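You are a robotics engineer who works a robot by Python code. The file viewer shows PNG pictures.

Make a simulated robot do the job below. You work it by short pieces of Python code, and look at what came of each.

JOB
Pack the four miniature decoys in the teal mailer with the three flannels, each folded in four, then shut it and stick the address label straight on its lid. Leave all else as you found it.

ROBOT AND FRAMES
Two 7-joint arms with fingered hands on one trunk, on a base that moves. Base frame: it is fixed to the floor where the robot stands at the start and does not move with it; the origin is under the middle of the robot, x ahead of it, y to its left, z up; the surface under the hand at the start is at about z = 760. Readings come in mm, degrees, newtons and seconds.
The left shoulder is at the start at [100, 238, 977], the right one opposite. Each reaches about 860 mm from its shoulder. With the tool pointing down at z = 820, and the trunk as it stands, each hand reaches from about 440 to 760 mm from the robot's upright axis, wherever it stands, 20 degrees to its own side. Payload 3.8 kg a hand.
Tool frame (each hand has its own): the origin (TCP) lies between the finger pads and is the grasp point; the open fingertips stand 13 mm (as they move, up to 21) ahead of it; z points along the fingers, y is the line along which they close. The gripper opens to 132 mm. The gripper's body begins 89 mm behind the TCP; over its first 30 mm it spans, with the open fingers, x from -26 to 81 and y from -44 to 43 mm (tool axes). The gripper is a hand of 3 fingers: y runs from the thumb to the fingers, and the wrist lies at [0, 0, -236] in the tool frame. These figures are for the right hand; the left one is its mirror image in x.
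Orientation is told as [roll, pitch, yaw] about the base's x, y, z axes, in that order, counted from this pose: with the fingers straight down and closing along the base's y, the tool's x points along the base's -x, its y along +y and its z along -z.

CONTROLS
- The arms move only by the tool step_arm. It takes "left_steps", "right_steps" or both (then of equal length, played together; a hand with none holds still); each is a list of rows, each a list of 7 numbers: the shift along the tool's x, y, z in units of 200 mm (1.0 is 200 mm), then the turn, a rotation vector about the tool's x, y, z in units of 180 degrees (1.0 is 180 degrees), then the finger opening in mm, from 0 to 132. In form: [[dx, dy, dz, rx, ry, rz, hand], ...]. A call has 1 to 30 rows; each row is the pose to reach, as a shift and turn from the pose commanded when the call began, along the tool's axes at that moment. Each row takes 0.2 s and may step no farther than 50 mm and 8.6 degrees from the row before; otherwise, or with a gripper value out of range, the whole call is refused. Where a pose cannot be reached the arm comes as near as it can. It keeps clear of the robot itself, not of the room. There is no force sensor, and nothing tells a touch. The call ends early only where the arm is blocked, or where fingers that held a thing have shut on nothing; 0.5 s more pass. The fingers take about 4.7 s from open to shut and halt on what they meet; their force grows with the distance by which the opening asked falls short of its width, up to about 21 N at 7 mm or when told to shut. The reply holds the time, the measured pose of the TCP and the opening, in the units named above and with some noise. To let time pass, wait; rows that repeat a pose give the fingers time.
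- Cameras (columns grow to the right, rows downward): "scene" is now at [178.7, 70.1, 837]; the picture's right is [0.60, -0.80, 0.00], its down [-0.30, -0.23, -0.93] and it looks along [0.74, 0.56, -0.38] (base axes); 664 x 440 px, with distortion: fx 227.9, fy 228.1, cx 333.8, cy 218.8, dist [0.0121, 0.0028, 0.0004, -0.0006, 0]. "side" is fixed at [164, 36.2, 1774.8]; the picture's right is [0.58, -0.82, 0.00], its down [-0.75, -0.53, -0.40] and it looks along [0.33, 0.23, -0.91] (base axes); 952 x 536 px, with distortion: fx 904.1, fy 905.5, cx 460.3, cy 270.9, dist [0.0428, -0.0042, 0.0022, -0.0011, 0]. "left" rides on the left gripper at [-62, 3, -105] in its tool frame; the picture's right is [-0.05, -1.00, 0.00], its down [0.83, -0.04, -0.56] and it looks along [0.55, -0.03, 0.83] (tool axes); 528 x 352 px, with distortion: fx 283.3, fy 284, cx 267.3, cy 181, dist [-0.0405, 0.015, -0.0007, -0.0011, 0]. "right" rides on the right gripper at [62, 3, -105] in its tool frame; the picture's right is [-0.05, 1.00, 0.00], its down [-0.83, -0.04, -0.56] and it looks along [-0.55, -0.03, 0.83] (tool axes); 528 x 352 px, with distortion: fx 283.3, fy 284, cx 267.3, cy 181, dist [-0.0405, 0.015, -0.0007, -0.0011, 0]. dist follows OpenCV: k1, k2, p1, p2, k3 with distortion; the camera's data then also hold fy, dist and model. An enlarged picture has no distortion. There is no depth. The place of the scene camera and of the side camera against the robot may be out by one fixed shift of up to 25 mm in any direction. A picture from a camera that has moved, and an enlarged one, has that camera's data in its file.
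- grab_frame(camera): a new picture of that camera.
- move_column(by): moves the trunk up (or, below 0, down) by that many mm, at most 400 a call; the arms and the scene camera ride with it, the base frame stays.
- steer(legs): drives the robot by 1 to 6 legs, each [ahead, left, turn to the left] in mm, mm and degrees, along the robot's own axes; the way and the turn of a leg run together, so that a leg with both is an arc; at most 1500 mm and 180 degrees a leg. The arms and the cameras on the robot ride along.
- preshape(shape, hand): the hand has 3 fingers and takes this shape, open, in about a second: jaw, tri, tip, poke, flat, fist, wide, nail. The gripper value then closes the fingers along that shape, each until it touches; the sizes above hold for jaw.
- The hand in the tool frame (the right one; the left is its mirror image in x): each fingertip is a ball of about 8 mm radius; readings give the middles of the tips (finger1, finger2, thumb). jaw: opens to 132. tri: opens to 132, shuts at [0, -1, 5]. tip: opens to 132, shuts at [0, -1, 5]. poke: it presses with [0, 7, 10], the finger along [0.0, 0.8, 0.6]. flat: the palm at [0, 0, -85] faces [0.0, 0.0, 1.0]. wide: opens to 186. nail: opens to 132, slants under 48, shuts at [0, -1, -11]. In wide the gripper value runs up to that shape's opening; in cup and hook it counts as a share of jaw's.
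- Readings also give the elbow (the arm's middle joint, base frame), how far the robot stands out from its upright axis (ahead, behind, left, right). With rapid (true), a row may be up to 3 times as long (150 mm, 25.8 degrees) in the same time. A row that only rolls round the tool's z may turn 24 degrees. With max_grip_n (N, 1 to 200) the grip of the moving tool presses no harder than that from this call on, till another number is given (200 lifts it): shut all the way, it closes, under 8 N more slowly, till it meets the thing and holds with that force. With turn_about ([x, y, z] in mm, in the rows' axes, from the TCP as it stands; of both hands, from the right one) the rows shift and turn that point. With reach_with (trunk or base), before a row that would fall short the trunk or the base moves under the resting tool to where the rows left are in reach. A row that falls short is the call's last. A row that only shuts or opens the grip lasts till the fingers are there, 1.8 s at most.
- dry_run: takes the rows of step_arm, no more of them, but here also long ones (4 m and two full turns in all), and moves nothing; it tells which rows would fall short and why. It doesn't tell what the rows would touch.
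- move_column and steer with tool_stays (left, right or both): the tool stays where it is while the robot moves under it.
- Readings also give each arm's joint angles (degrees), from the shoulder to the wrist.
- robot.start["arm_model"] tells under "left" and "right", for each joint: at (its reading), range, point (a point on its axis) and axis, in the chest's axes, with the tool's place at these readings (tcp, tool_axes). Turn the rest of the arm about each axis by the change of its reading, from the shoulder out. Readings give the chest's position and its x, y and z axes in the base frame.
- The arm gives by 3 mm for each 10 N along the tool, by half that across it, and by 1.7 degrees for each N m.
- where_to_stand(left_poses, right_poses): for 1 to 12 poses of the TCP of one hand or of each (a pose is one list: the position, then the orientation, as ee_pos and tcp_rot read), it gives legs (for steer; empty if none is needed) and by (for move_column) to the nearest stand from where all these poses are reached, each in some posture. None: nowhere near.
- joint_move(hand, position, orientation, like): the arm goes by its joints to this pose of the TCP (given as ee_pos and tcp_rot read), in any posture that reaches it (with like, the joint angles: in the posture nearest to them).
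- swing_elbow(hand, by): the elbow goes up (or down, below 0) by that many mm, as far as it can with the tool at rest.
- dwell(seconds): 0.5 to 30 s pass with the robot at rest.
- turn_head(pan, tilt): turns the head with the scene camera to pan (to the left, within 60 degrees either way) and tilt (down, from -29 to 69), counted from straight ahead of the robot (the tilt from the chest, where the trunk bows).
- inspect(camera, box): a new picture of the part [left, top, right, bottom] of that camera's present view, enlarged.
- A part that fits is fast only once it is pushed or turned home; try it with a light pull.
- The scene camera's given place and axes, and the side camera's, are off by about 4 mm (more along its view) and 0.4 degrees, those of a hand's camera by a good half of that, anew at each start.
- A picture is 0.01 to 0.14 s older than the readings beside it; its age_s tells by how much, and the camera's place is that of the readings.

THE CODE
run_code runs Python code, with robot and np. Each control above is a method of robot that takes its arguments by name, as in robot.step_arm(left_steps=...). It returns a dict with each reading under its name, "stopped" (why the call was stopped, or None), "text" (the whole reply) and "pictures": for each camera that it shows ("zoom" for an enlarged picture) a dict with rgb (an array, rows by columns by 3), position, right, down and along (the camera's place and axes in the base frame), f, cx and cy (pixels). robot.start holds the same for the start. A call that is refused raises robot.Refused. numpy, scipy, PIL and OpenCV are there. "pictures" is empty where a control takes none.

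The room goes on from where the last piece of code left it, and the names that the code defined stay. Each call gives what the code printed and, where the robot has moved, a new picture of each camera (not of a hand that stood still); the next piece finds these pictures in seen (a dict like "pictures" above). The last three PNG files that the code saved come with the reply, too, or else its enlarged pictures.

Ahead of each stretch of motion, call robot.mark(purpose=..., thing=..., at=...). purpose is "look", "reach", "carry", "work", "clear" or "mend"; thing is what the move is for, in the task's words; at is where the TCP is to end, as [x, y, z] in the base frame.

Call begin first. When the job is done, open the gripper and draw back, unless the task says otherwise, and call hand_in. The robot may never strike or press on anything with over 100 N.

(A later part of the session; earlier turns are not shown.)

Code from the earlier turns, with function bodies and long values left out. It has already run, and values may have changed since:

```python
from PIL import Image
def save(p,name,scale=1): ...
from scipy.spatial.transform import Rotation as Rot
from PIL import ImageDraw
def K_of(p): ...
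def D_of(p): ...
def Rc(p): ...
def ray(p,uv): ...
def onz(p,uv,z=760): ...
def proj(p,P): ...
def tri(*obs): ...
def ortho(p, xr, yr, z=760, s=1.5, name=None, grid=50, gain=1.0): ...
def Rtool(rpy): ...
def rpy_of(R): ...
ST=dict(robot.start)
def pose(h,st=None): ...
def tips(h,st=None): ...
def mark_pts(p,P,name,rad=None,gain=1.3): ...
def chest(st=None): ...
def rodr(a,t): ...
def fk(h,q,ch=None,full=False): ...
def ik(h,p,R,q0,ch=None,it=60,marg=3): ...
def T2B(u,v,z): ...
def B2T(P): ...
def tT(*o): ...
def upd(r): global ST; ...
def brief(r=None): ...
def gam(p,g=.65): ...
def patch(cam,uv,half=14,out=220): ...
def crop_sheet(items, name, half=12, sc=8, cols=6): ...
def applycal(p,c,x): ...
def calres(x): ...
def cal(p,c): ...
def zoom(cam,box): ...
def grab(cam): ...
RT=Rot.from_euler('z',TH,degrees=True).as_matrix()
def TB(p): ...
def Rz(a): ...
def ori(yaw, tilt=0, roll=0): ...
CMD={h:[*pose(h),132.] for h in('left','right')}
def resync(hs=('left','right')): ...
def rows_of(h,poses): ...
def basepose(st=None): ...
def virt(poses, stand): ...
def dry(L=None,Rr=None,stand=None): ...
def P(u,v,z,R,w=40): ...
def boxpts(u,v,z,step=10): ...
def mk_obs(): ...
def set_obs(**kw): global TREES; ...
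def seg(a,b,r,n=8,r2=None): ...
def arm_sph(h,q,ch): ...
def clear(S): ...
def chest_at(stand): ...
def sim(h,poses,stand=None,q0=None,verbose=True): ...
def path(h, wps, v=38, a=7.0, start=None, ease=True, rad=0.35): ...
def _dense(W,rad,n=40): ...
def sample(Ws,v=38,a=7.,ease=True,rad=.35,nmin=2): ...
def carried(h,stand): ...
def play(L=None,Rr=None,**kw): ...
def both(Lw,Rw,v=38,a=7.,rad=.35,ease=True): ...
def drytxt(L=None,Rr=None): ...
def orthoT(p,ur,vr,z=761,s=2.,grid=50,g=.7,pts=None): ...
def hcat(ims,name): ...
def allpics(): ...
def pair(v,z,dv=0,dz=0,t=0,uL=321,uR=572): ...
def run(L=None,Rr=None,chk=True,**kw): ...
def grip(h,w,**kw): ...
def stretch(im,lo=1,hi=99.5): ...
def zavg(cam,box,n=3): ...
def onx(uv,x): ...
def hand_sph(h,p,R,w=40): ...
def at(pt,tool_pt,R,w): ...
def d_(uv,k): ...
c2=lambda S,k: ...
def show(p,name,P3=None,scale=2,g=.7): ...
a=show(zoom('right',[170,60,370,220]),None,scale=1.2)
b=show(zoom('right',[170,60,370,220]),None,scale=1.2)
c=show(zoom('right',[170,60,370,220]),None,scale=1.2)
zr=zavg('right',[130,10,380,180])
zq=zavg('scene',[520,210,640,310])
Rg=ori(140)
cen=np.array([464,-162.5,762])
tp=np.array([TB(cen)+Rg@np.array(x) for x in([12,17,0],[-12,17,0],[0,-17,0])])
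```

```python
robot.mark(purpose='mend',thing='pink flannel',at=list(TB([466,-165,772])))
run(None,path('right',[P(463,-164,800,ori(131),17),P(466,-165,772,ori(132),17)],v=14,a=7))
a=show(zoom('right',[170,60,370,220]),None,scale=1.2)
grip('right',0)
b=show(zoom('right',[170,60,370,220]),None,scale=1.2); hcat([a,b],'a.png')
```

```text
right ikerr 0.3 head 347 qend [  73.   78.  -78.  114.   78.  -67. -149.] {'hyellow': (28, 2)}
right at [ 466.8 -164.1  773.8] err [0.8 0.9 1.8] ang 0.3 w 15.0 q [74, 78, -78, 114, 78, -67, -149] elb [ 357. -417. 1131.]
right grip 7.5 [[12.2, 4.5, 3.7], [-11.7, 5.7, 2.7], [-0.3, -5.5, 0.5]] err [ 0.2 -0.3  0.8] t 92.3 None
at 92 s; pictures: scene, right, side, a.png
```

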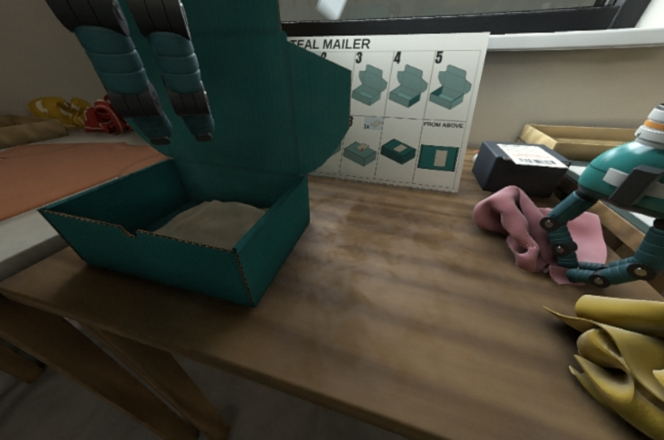

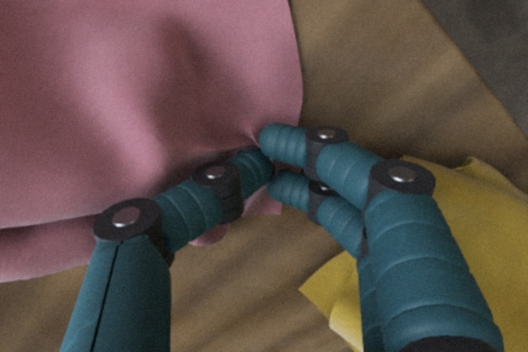

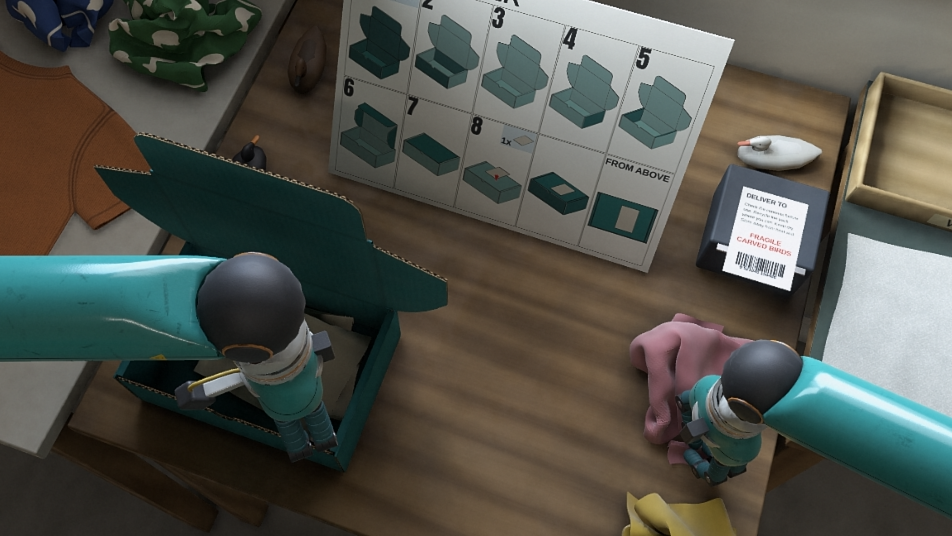

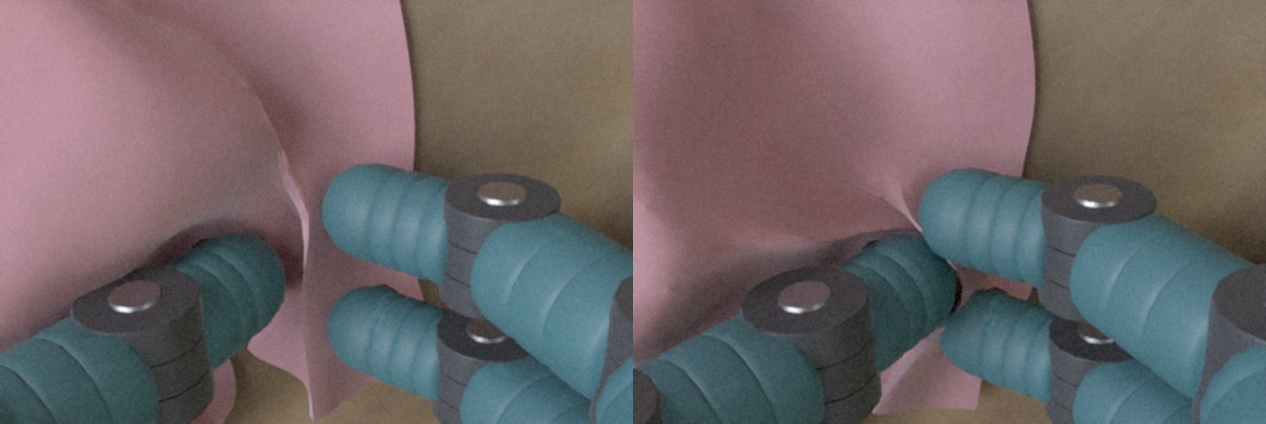

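```python
robot.mark(purpose='work',thing='pink flannel, spread',at=list(TB([462,-130,860])))
play(None,path('right',[P(466,-164,795,ori(132),0),P(464,-135,860,ori(120),0)],v=16)); print(ST['right_fingertips'])
show(zoom('scene',[440,120,664,310]),'b.png',scale=1.5)
```

```text
right at [ 464.3 -135.4  859.8] err [ 0.3 -0.4 -0.2] ang 0.2 w 4.6 q [82, 79, -72, 119, 87, -78, -134] elb [ 363. -409. 1162.]
[[11.7, 3.9, 2.9], [-12.8, 4.7, 2.7], [-0.3, -5.5, 0.5]]
at 94 s; pictures: scene, right, side, b.png
```

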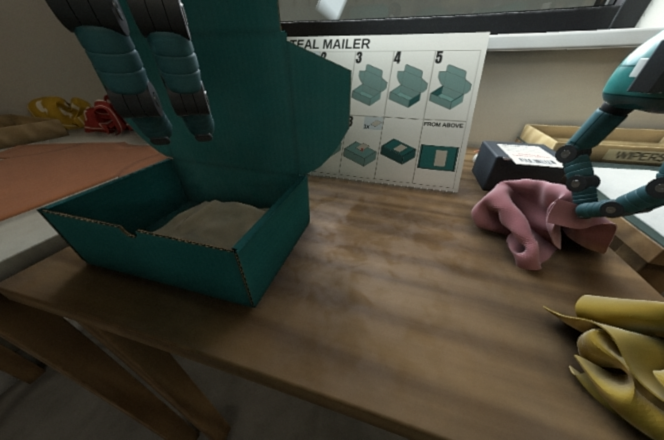

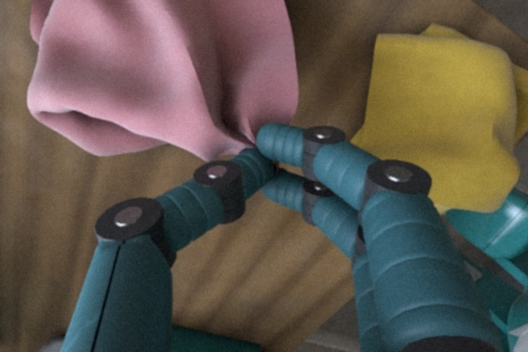

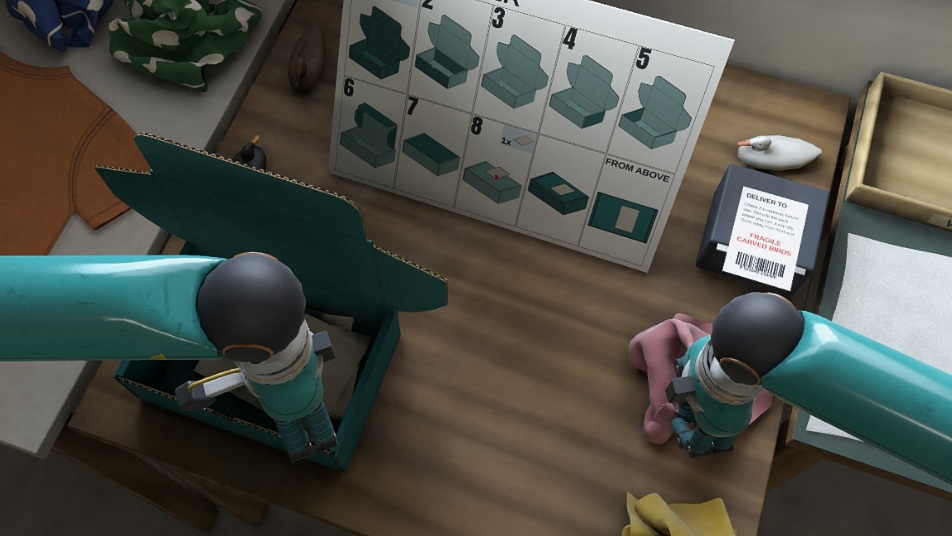

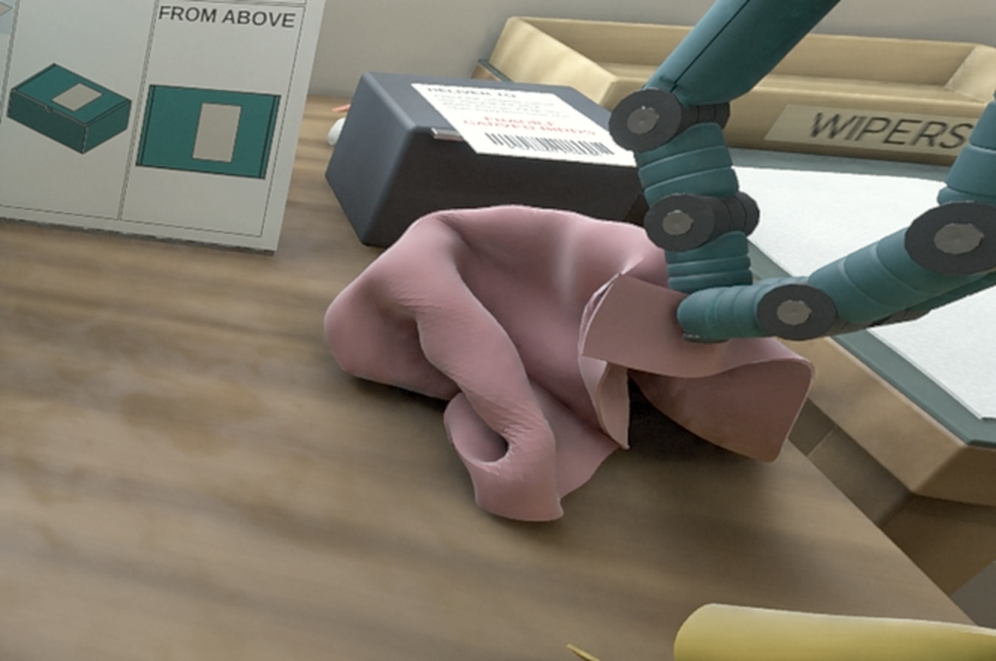

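```python
robot.mark(purpose='work',thing='pink flannel, spread',at=list(TB([460,-20,1160])))
run(None,path('right',[P(462,-70,1000,ori(100),0),P(460,-20,1160,ori(80),0)],v=30,a=6,rad=.45)); print(ST['right_fingertips'])
upd(robot.turn_head(pan=-25,tilt=15))
```

```text
right ikerr 0.2 head 308 qend [ 119.   63.  -63.   96.  113. -110.  -87.] {}
right at [ 460.5  -20.5 1159.5] err [ 0.5 -0.5 -0.5] ang 0.2 w 3.5 q [125, 65, -72, 96, 117, -105, -90] elb [ 387. -295. 1304.]
[[11.7, 3.9, 2.9], [-12.0, 4.0, 4.0], [0.4, -5.3, 0.9]]
at 99 s; pictures: scene, right, side
```

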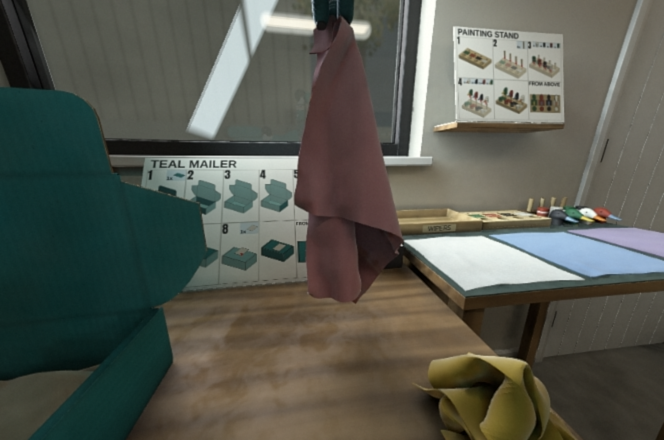

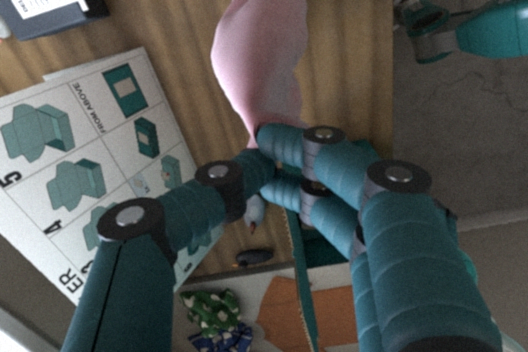

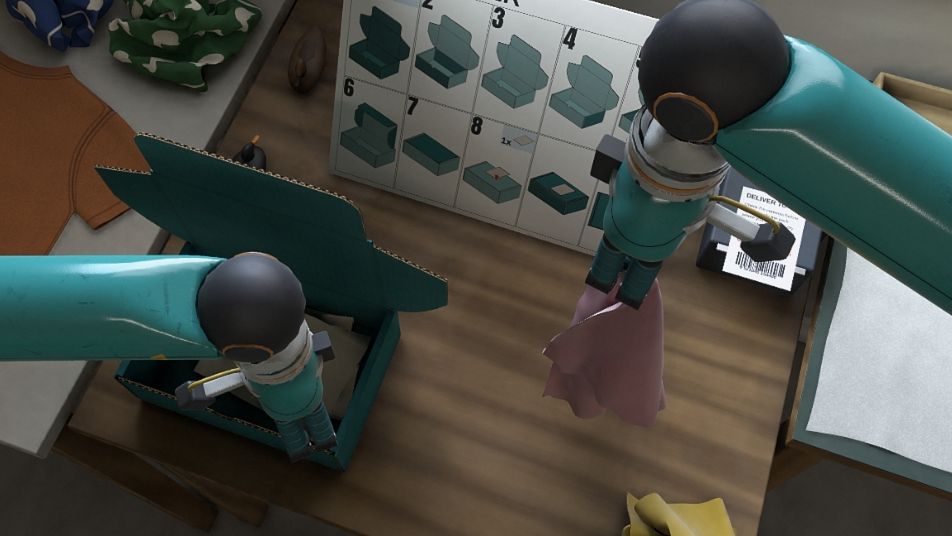

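```python
zq=zavg('scene',[270,160,430,320]); show(zq,'a.png',scale=1.7,g=.55)
zs=zavg('side',[520,260,700,440]); show(zs,'b.png',scale=1.2,g=.6)
zl=zavg('left',[0,150,300,352]); zt=zavg('scene',[280,0,400,120]); hcat([show(zl,None,scale=1.7),show(zt,None,scale=1.3,g=.55)],'c.png')
```

```text
at 101 s; pictures: a.png, b.png, c.png
```

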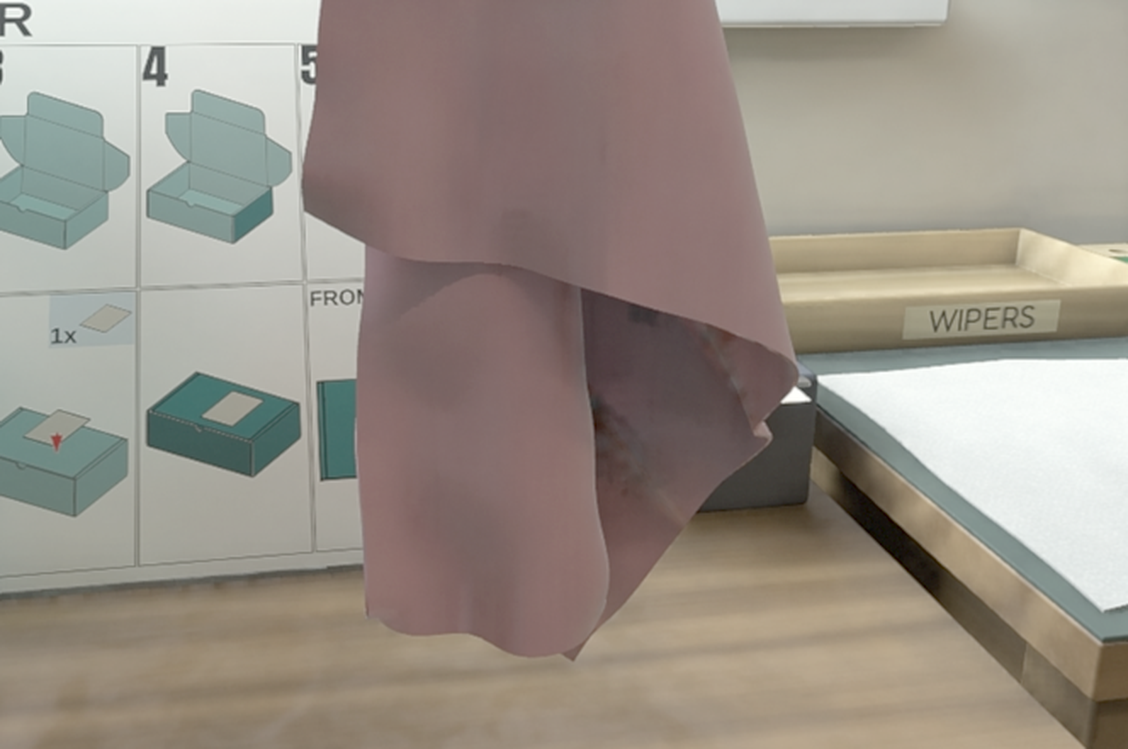

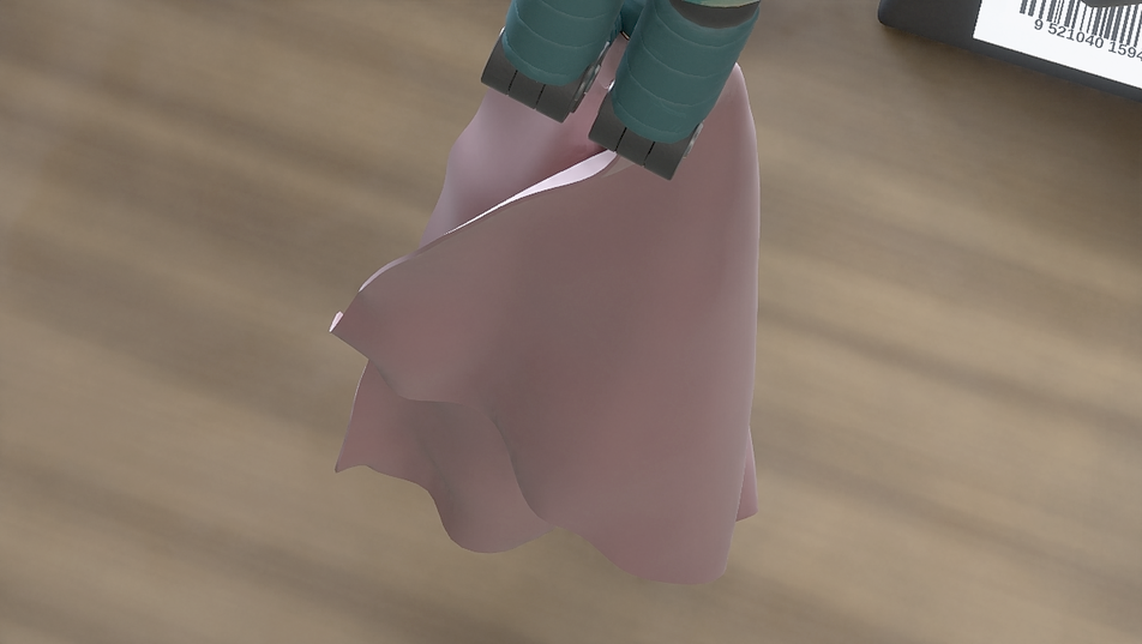

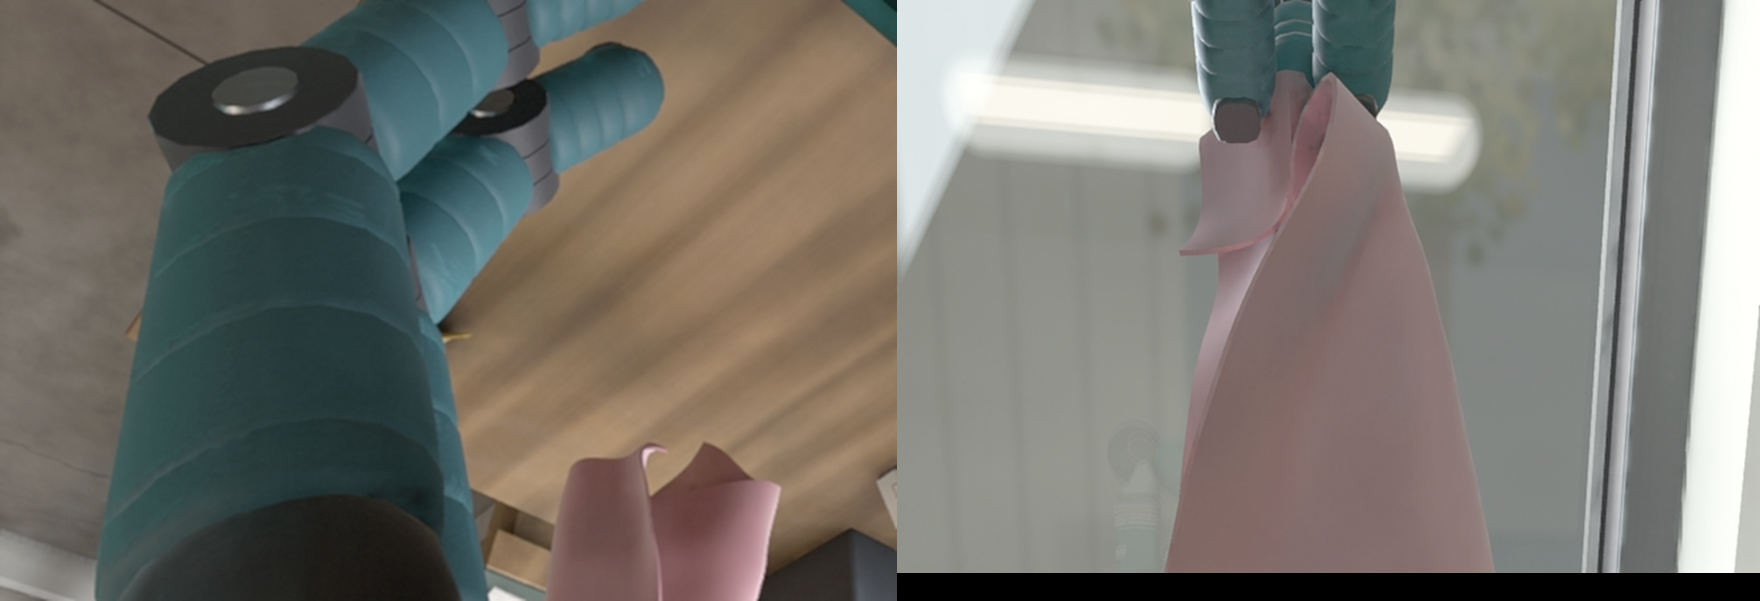

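```python
print('cS',tT((zq,d_((303,210),1.7)),(zs,d_((330,331),1.2))))
print('cL',tT((zq,d_((367,616),1.7)),(zs,d_((336,470),1.2)),(zl,d_((665,450),1.7))))
print('cD',tT((zq,d_((575,660),1.7)),(zl,d_((706,442),1.7))))
print('bottom edge r',tT((zq,d_((797,375),1.7)),(zs,d_((722,578),1.2))))
def epi(pa,uva,pb,pts_b):
    o,d=ray(pa,uva); best=None
    pts_b=np.array(pts_b,float)
    for i in range(len(pts_b)-1):
        for f in np.linspace(0,1,30):
            X,e=tri((pa,uva),(pb,pts_b[i]*(1-f)+pts_b[i+1]*f))
            if best is None or e[0]<best[1]: best=(X,e[0])
    return B2T(best[0]).round(0),best[1]
bot=np.array([(330,331),(368,358),(405,398),(460,402),(495,425),(530,510),(580,535),(640,575),(722,578)])/1.2
for uv in [(365,243),(420,262),(500,264),(600,293),(700,322)]: print('bottom',epi(zq,d_(uv,1.7),zs,bot))
lft=np.array([(330,331),(345,308),(360,288),(385,265),(420,248),(500,205),(610,152)])/1.2
for uv in [(303,175),(312,120),(318,60),(322,0)]: print('left edge',epi(zq,d_(uv,1.7),zs,lft))
back=np.array([(336,470),(352,415),(368,360),(420,248),(450,150)])/1.2
for uv in [(360,500),(357,380),(365,260)]: print('back edge',epi(zq,d_(uv,1.7),zs,back))
```

```text
cS (array([437.,  24., 978.]), [0.3, 0.3])
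cL (array([436.,  13., 876.]), [2.2, 2.2, 4.1])
cD (array([511., -60., 805.]), [2.6, 2.6])
bottom edge r (array([423., -91., 937.]), [1.2, 1.2])
bottom (array([435.,  11., 970.]), 0.0)
bottom (array([431.,  -1., 966.]), 0.1)
bottom (array([434., -20., 965.]), 0.1)
bottom (array([415., -39., 962.]), 0.1)
bottom (array([413., -61., 955.]), 0.0)
left edge (array([434.,  24., 986.]), 0.2)
left edge (array([437.,  22., 998.]), 0.0)
left edge (array([ 437.,   20., 1011.]), 0.0)
left edge (array([ 436.,   19., 1023.]), 0.0)
back edge (array([459.,  13., 894.]), 0.0)
back edge (array([448.,  13., 932.]), 0.2)
back edge (array([415.,  12., 971.]), 0.0)
at 101 s; pictures: none, as the robot has not moved
```

```python
zq=zavg('scene',[295,260,375,315]); zs=zavg('side',[535,370,615,430]); zl=zavg('left',[165,285,265,352])
hcat([show(zq,None,scale=.95,g=.5),show(zs,None,scale=.7,g=.5),show(zl,None,scale=1.2,g=.6)],'a.png')
hcat([orthoT(z_,(380,520),(-80,50),z=872,s=4.5,grid=10,g=.5) for z_ in (zs,zq,zl)],'b.png')
```

```text
at 101 s; pictures: a.png, b.png
```

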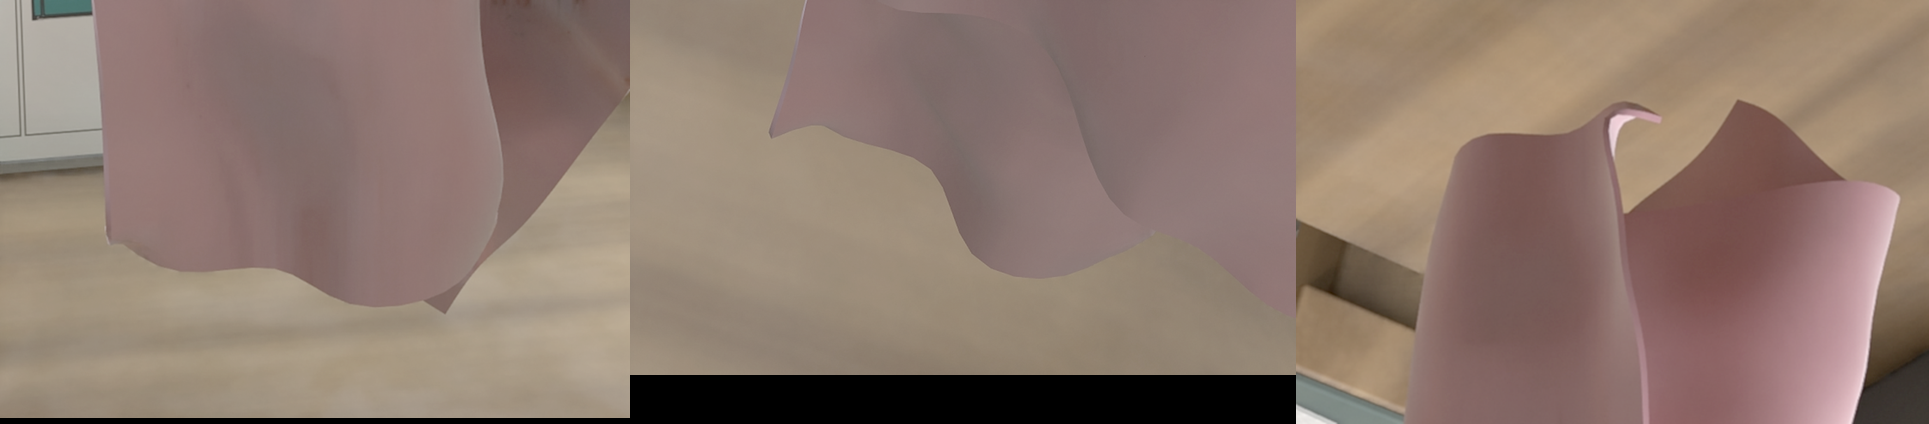

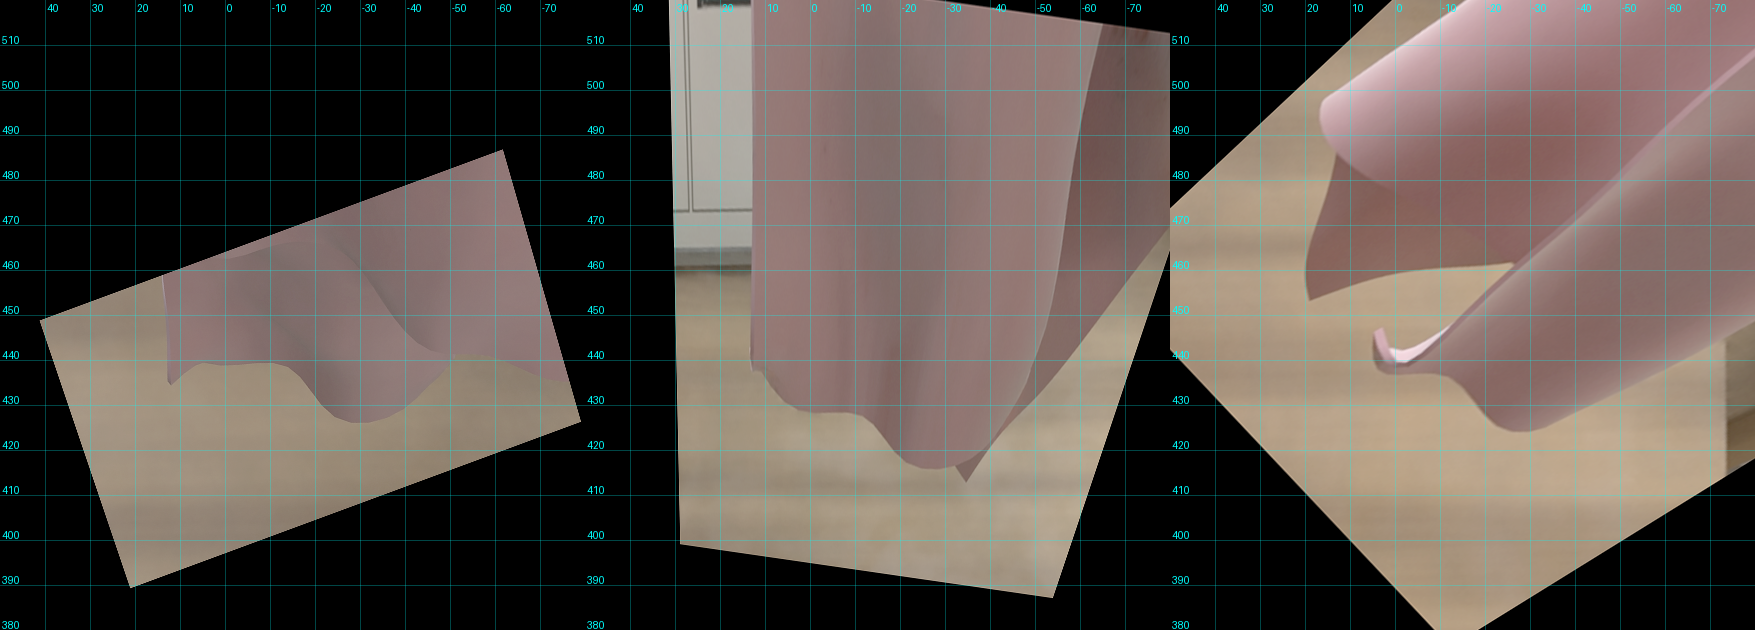

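```python
def frame(zdir,xhint):
    z=np.array(zdir,float);z/=np.linalg.norm(z);x=np.array(xhint,float);x-=z*(x@z);x/=np.linalg.norm(x)
    return RT@np.c_[x,np.cross(z,x),z]
def dirv(az,el): return np.array([np.cos(np.radians(el))*np.cos(np.radians(az)),np.cos(np.radians(el))*np.sin(np.radians(az)),np.sin(np.radians(el))])
dG=dirv(-70,-15); RG=frame(dG,[0,0,-1]); G=np.array([438,-4,884.])-5*dG
print(np.degrees(Rot.from_matrix(CMD['left'][1].T@RG).magnitude()))
L=path('left',[P(340,170,950,frame(dirv(-70,-55),[.3,-1,-.2]),24),P(*(G-55*dG),RG,24)],v=25,a=7.5)
print(len(L)); q=sim('left',L); drytxt(L)
L0=path('left',[P(*(G-55*dG),RG,24)],v=25,a=7.5); print(len(L0)); q=sim('left',L0); drytxt(L0)
```

```text
164.1629998415431
30
left ikerr 0.2 head 191 qend [  82.   53.  -89.  107. -163.  -12.  -39.] {'hbox': (43, 29), 'hlid': (23, 29)}
left hand would fall short: row 27 (row 27: joint 5 at its end (1 is at the shoulder); short by 6.0 mm and 300.0 degrees; another posture of the arm reaches the last pose; with reach_with the robot looks for a place from which the rows are in reach)
24
left ikerr 0.1 head 213 qend [ 75.  53. -80. 107. -16.  12. 171.] {'hbox': (43, 23), 'hlid': (-8, 11), 'alid': (-8, 11)}
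every row is in reach
at 101 s; pictures: scene, side
```

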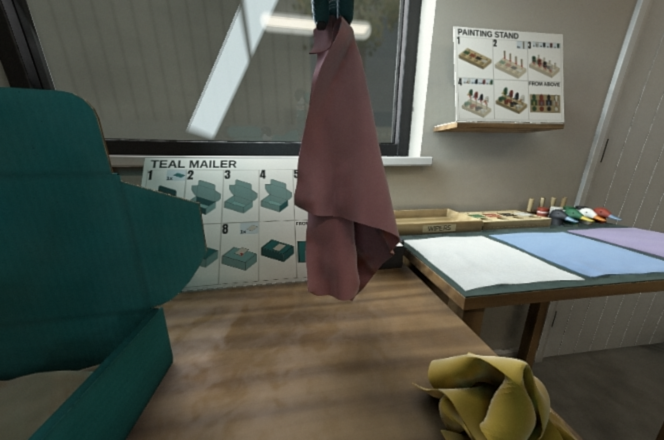

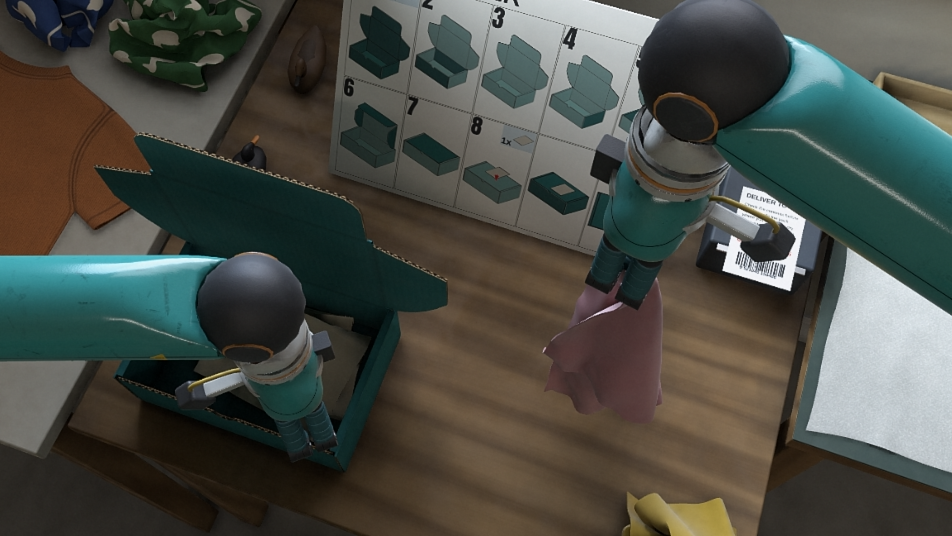

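```python
def okdry(L=None,Rr=None):
    n=max(len(L or []),len(Rr or []))
    f=lambda X: X and [(X+[X[-1]]*(n-len(X)))[i] for i in (range(n) if n<=30 else np.linspace(0,n-1,30).round().astype(int))]
    return dry(f(L),f(Rr))['text'].split('\nleft fingertips')[0].split('\nright fingertips')[0][:170]
for el in(-20,-30):
  for az in (-70,):
    dG=dirv(az,el); G=np.array([438,-4,884.])-5*dG
    RG=frame(dG,[0,0,1])
    L=path('left',[P(*(G-55*dG),RG,24),P(*G,RG,24),P(410,10,1000,frame(dirv(-100,-50),[1,.6,.3]),0),P(380,20,1150,ori(165),0),P(315,100,1000,ori(165),0),P(315,-20,830,ori(165),0),P(315,90,785,ori(165),0)],v=30,a=7.5)
    print('down',el,len(L)); sim('left',L[:12]); sim('left',L); print(okdry(L))
    RG=frame(dG,[0,0,-1])
    L=path('left',[P(340,170,950,ori(30),24),P(370,110,930,frame(dirv(az,-65),[-.4,1,-.3]),24),P(*(G-55*dG),RG,24),P(*G,RG,24),P(380,20,1150,ori(0),0),P(315,100,1000,ori(0),0),P(315,-20,830,ori(0),0),P(315,90,785,ori(0),0)],v=30,a=7.5)
    print('up',el,len(L)); sim('left',L[:35]); sim('left',L); print(okdry(L))
```

```text
down -20 45
left ikerr 0.2 head 211 qend [ 69.  42. -65. 106. -91.  24.  68.] {'hbox': (31, 9), 'hlid': (28, 8)}
left ikerr 0.2 head 118 qend [  97.   31.  -92.  112. -103.   74.  161.] {'hbox': (31, 9), 'hlid': (28, 8)}
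every row is in reach
up -20 61
left ikerr 0.3 head 205 qend [  71.   42.  -61.  114. -114.   35.  -83.] {'hlid': (25, 31)}
left ikerr 0.3 head 149 qend [  85.   30.  -79.  112. -110.   86.   -8.] {'hlid': (25, 31)}
left hand would fall short: row 19 (row 19: the arm would meet the other arm; short by 23.0 mm and 188.0 degrees; another posture of the arm reaches the last pose; with r
down -30 43
left ikerr 0.1 head 210 qend [  77.   40.  -64.  108. -101.   39.   94.] {'hlid': (27, 7)}
left ikerr 0.2 head 118 qend [  95.   31.  -89.  112. -105.   76.  161.] {'hlid': (27, 7)}
every row is in reach
up -30 59
left ikerr 0.3 head 205 qend [  82.   39.  -60.  116. -114.   55.  -65.] {'hlid': (28, 29)}
left ikerr 0.3 head 149 qend [  88.   31.  -82.  112. -108.   83.   -6.] {'hlid': (28, 29)}
left hand would fall short: row 13, 19, 20, 21, 22, 23, 24, 25, 26, 27 (row 13: joint 3, 7 at its end (1 is at the shoulder); short by 1.0 mm and 33.0 degrees; another po
at 101 s; pictures: scene, side
```

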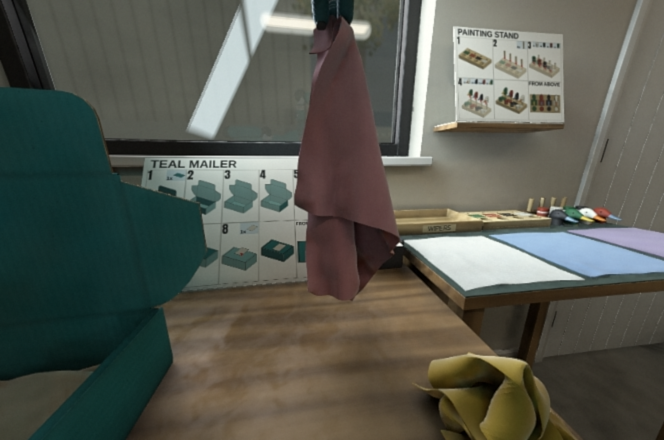

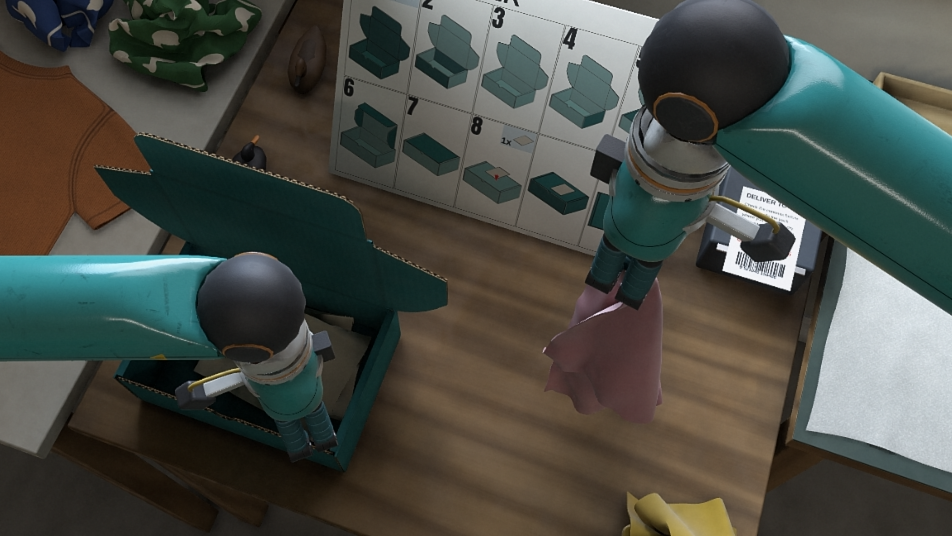

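```python
dG=dirv(-70,-22); RG=frame(dG,[0,0,1]); G=np.array([438,-4,884.])-5*dG
robot.mark(purpose='reach',thing='pink flannel, second corner',at=list(TB(G)))
run(path('left',[P(*(G-48*dG),RG,24)],v=25,a=7.5))
zq=zavg('scene',[250,230,390,320]); zs=zavg('side',[490,340,640,440]); zl=zavg('left',[150,50,400,250])
hcat([show(zq,None,tips('left'),scale=.95,g=.5),show(zs,None,tips('left'),scale=.7,g=.5),show(zl,None,None,scale=1.2,g=.6)],'a.png')
```

```text
left ikerr 0.2 head 211 qend [ 65.  47. -60. 109. -83.  27.  53.] {'hbox': (33, 10), 'hlid': (27, 9)}
left at [421.5  42.2 903.8] err [ 0.3  0.1 -0.1] ang 0.4 w 23.4 q [65, 47, -60, 109, -83, 26, 54] elb [ 150.  474. 1006.]
at 104 s; pictures: scene, left, side, a.png
```

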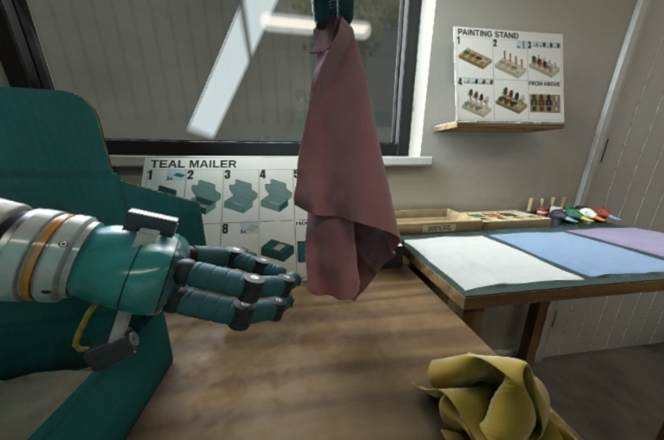

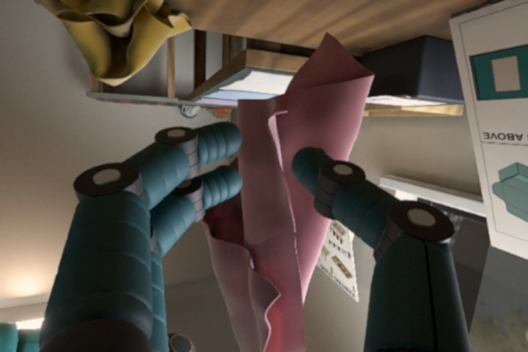

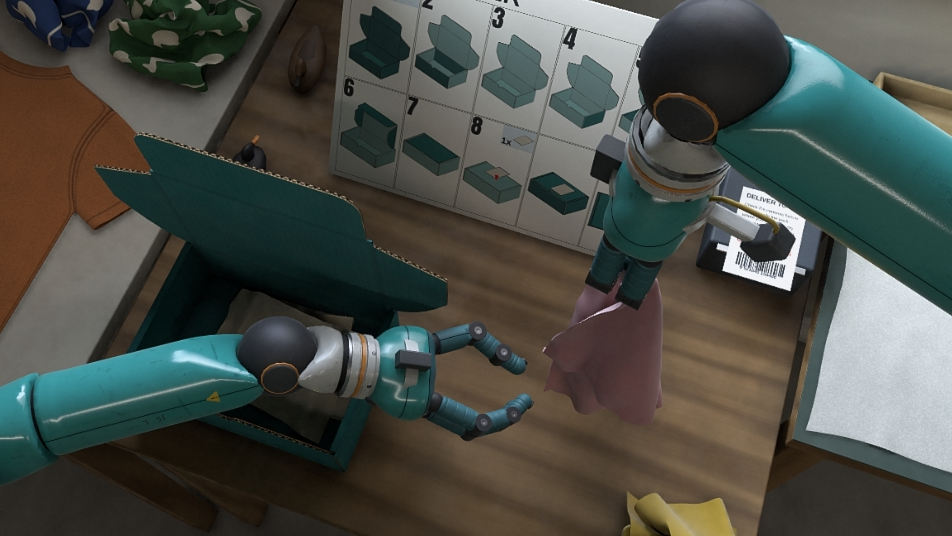

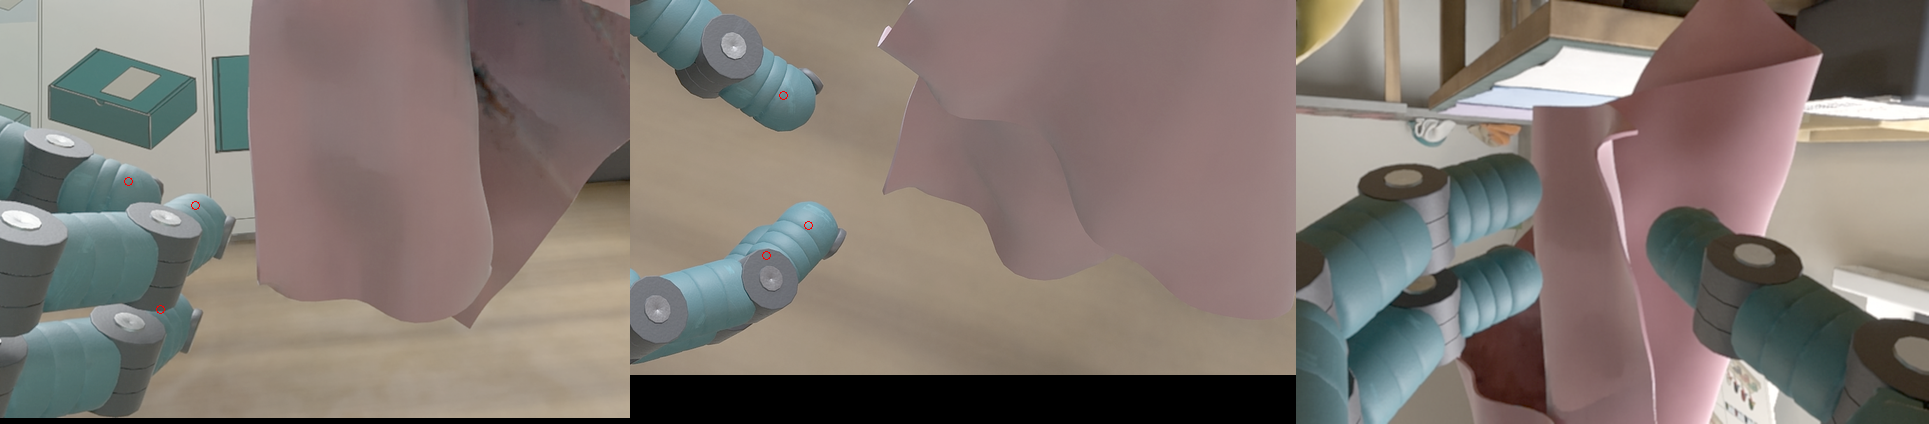

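```python
X,e=tri((zq,d_((259,284),.95)),(zs,d_((254,191),.7)),(zl,d_((320,136),1.2))); print(B2T(X).round(1),e)
Gc=B2T(X)+np.array([2,-19,19.]); G=Gc-5*dG; print(G)
play(path('left',[P(*G,RG,24)],v=14))
a=show(zoom('left',[150,50,400,250]),None,scale=1.2,g=.6)
grip('left',0)
b=show(zoom('left',[150,50,400,250]),None,scale=1.2,g=.6); c=show(zoom('scene',[250,230,390,320]),None,scale=.95,g=.5); hcat([a,b,c],'a.png')
```

```text
[435.1  13.5 876.4] [2.1, 1.1, 2.9]
[435.54709674  -1.18244602 897.24678747]
left at [435.6  -1.9 897.6] err [ 0.  -0.7  0.4] ang 0.2 w 23.4 q [68, 40, -64, 105, -89, 25, 59] elb [180. 443. 999.]
left grip 0.0 [[-12.4, 6.4, 4.8], [11.5, 4.5, 6.1], [-0.4, -3.9, 4.8]] err [-0.1 -0.2  0.5] t 107.3 None
at 107 s; pictures: scene, left, side, a.png
```

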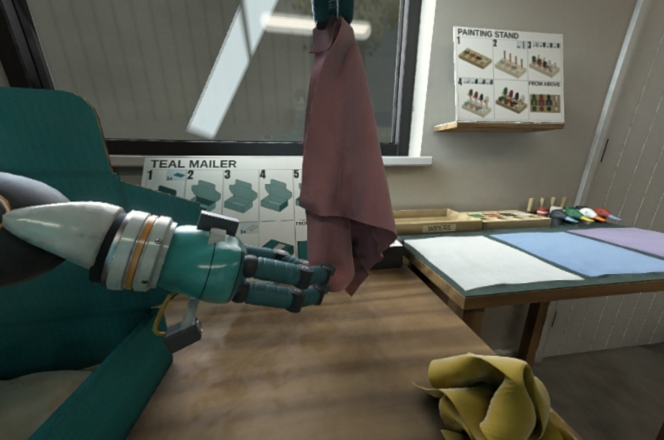

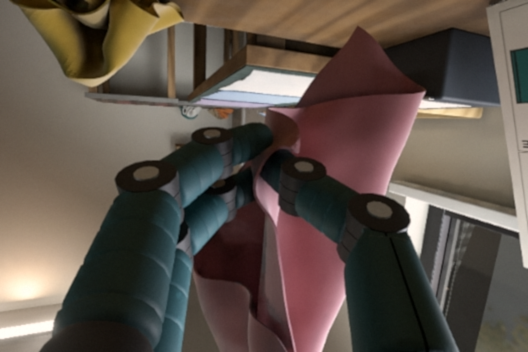

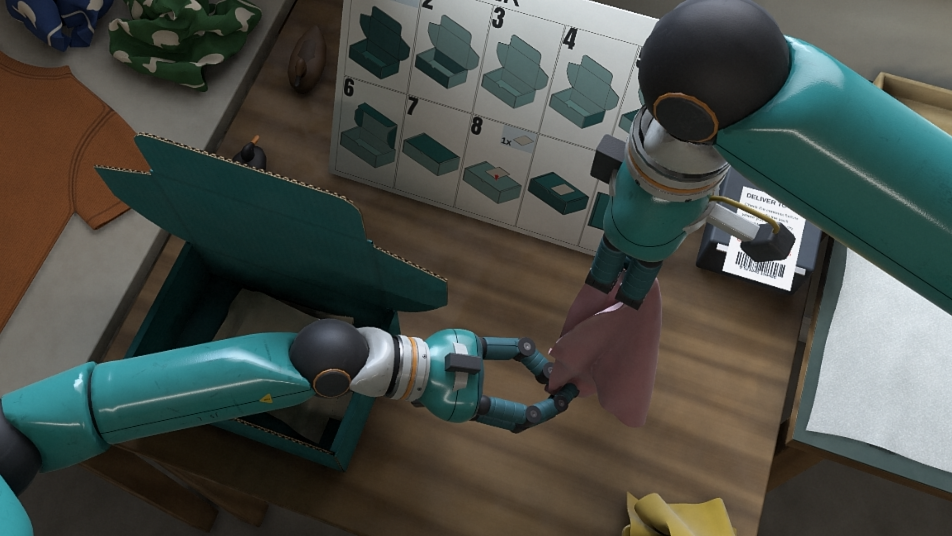

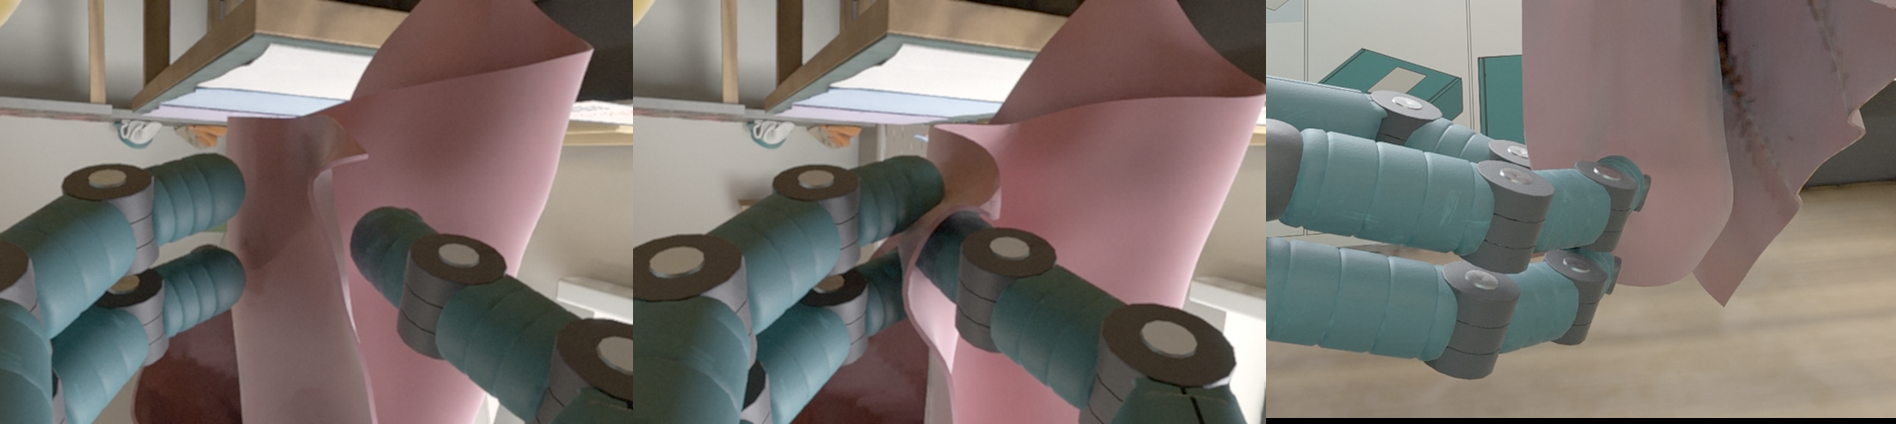

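```python
set_obs()
def armgap(L,Rr):
    ql=np.array(ST['left_joint angles']);qr=np.array(ST['right_joint angles']);ch=chest();m=(1e9,0)
    for i,(a,b) in enumerate(zip(L,Rr)):
        ql,_=ik('left',a[0],a[1],ql,ch,marg=1);qr,_=ik('right',b[0],b[1],qr,ch,marg=1)
        A_=np.vstack([hand_sph('left',*a),arm_sph('left',ql,ch)]);B_=np.vstack([hand_sph('right',*b),arm_sph('right',qr,ch)])
        d=(np.linalg.norm(A_[:,None,:3]-B_[None,:,:3],axis=2)-A_[:,None,3]-B_[None,:,3]).min()
        if d<m[0]: m=(round(d),i)
    D=[np.linalg.norm(a[0]-b[0]) for a,b in zip(L,Rr)]
    print('arm gap',m,'pinch distance',np.round(D).astype(int).tolist())
L,Rr=both([P(385,30,950,frame(dirv(-65,-45),[0,0,1]),0),P(385,45,1080,ori(130,-10),0),P(400,45,1170,ori(135),0)],
          [P(530,-50,1110,ori(60),0),P(560,-70,1000,ori(35),0),P(510,-60,950,ori(10),0)],v=28,a=7,rad=.45)
armgap(L,Rr); sim('left',L); sim('right',Rr); print(okdry(L,Rr))
```

```text
arm gap (95, 13) pinch distance [252, 236, 226, 215, 204, 195, 192, 195, 205, 219, 231, 245, 260, 267]
left ikerr 0.3 head 200 qend [131.  28. -65.  75. -67. 107. 111.] {'hlid': (42, 0)}
right ikerr 0.1 head 328 qend [108.  69. -86. 104. 101. -81. -26.] {}
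every row is in reach
at 109 s; pictures: scene, side
```

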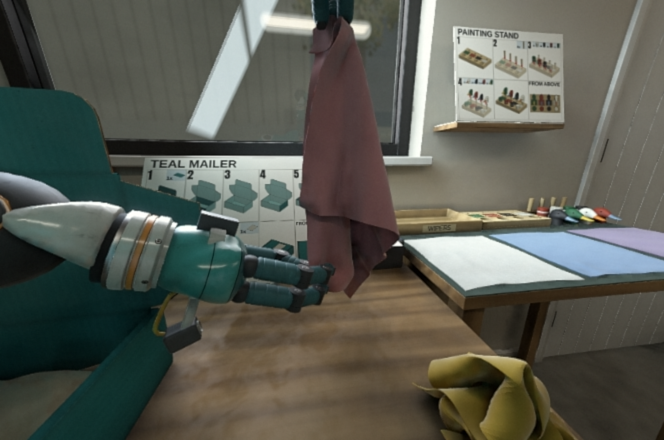

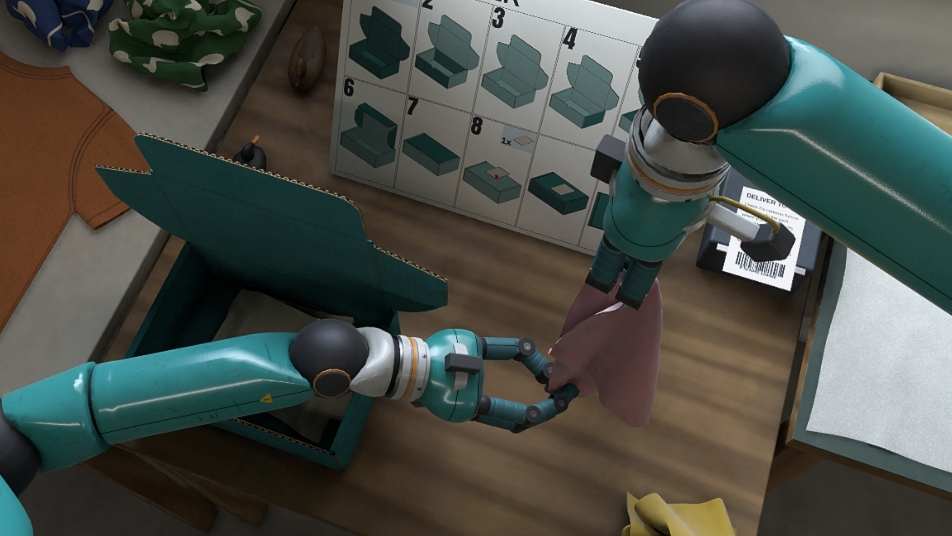

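```python
L,Rr=both([P(385,30,950,frame(dirv(-65,-45),[0,0,1]),0),P(385,45,1080,ori(130,-10),0),P(400,45,1165,ori(135),0)],
          [P(530,-50,1110,ori(60),0),P(555,-65,1000,ori(35),0),P(495,-45,960,ori(10),0)],v=26,a=7,rad=.45)
armgap(L,Rr)
robot.mark(purpose='work',thing='pink flannel, spread',at=list(TB([400,45,1165])))
run(L,Rr); print(ST['left_fingertips'])
```

```text
arm gap (74, 13) pinch distance [252, 236, 226, 215, 203, 193, 188, 190, 198, 208, 217, 226, 237, 243]
left ikerr 0.3 head 200 qend [131.  28. -65.  76. -68. 106. 111.] {'hlid': (42, 0)}
right ikerr 0.3 head 310 qend [109.  68. -85. 106. 102. -82. -23.] {}
left at [ 400.9   44.7 1162.2] err [ 0.9 -0.3 -2.8] ang 0.4 w 0.0 q [134, 29, -71, 76, -64, 102, 109] elb [ 252.  291. 1323.]
right at [495.  -43.1 963.5] err [0.  1.9 3.5] ang 0.8 w 2.2 q [110, 68, -85, 106, 102, -81, -23] elb [ 401. -328. 1235.]
[[-12.4, 6.4, 4.8], [12.0, 5.5, 6.8], [0.4, -2.1, 3.6]]
at 112 s; pictures: scene, right, left, side
```

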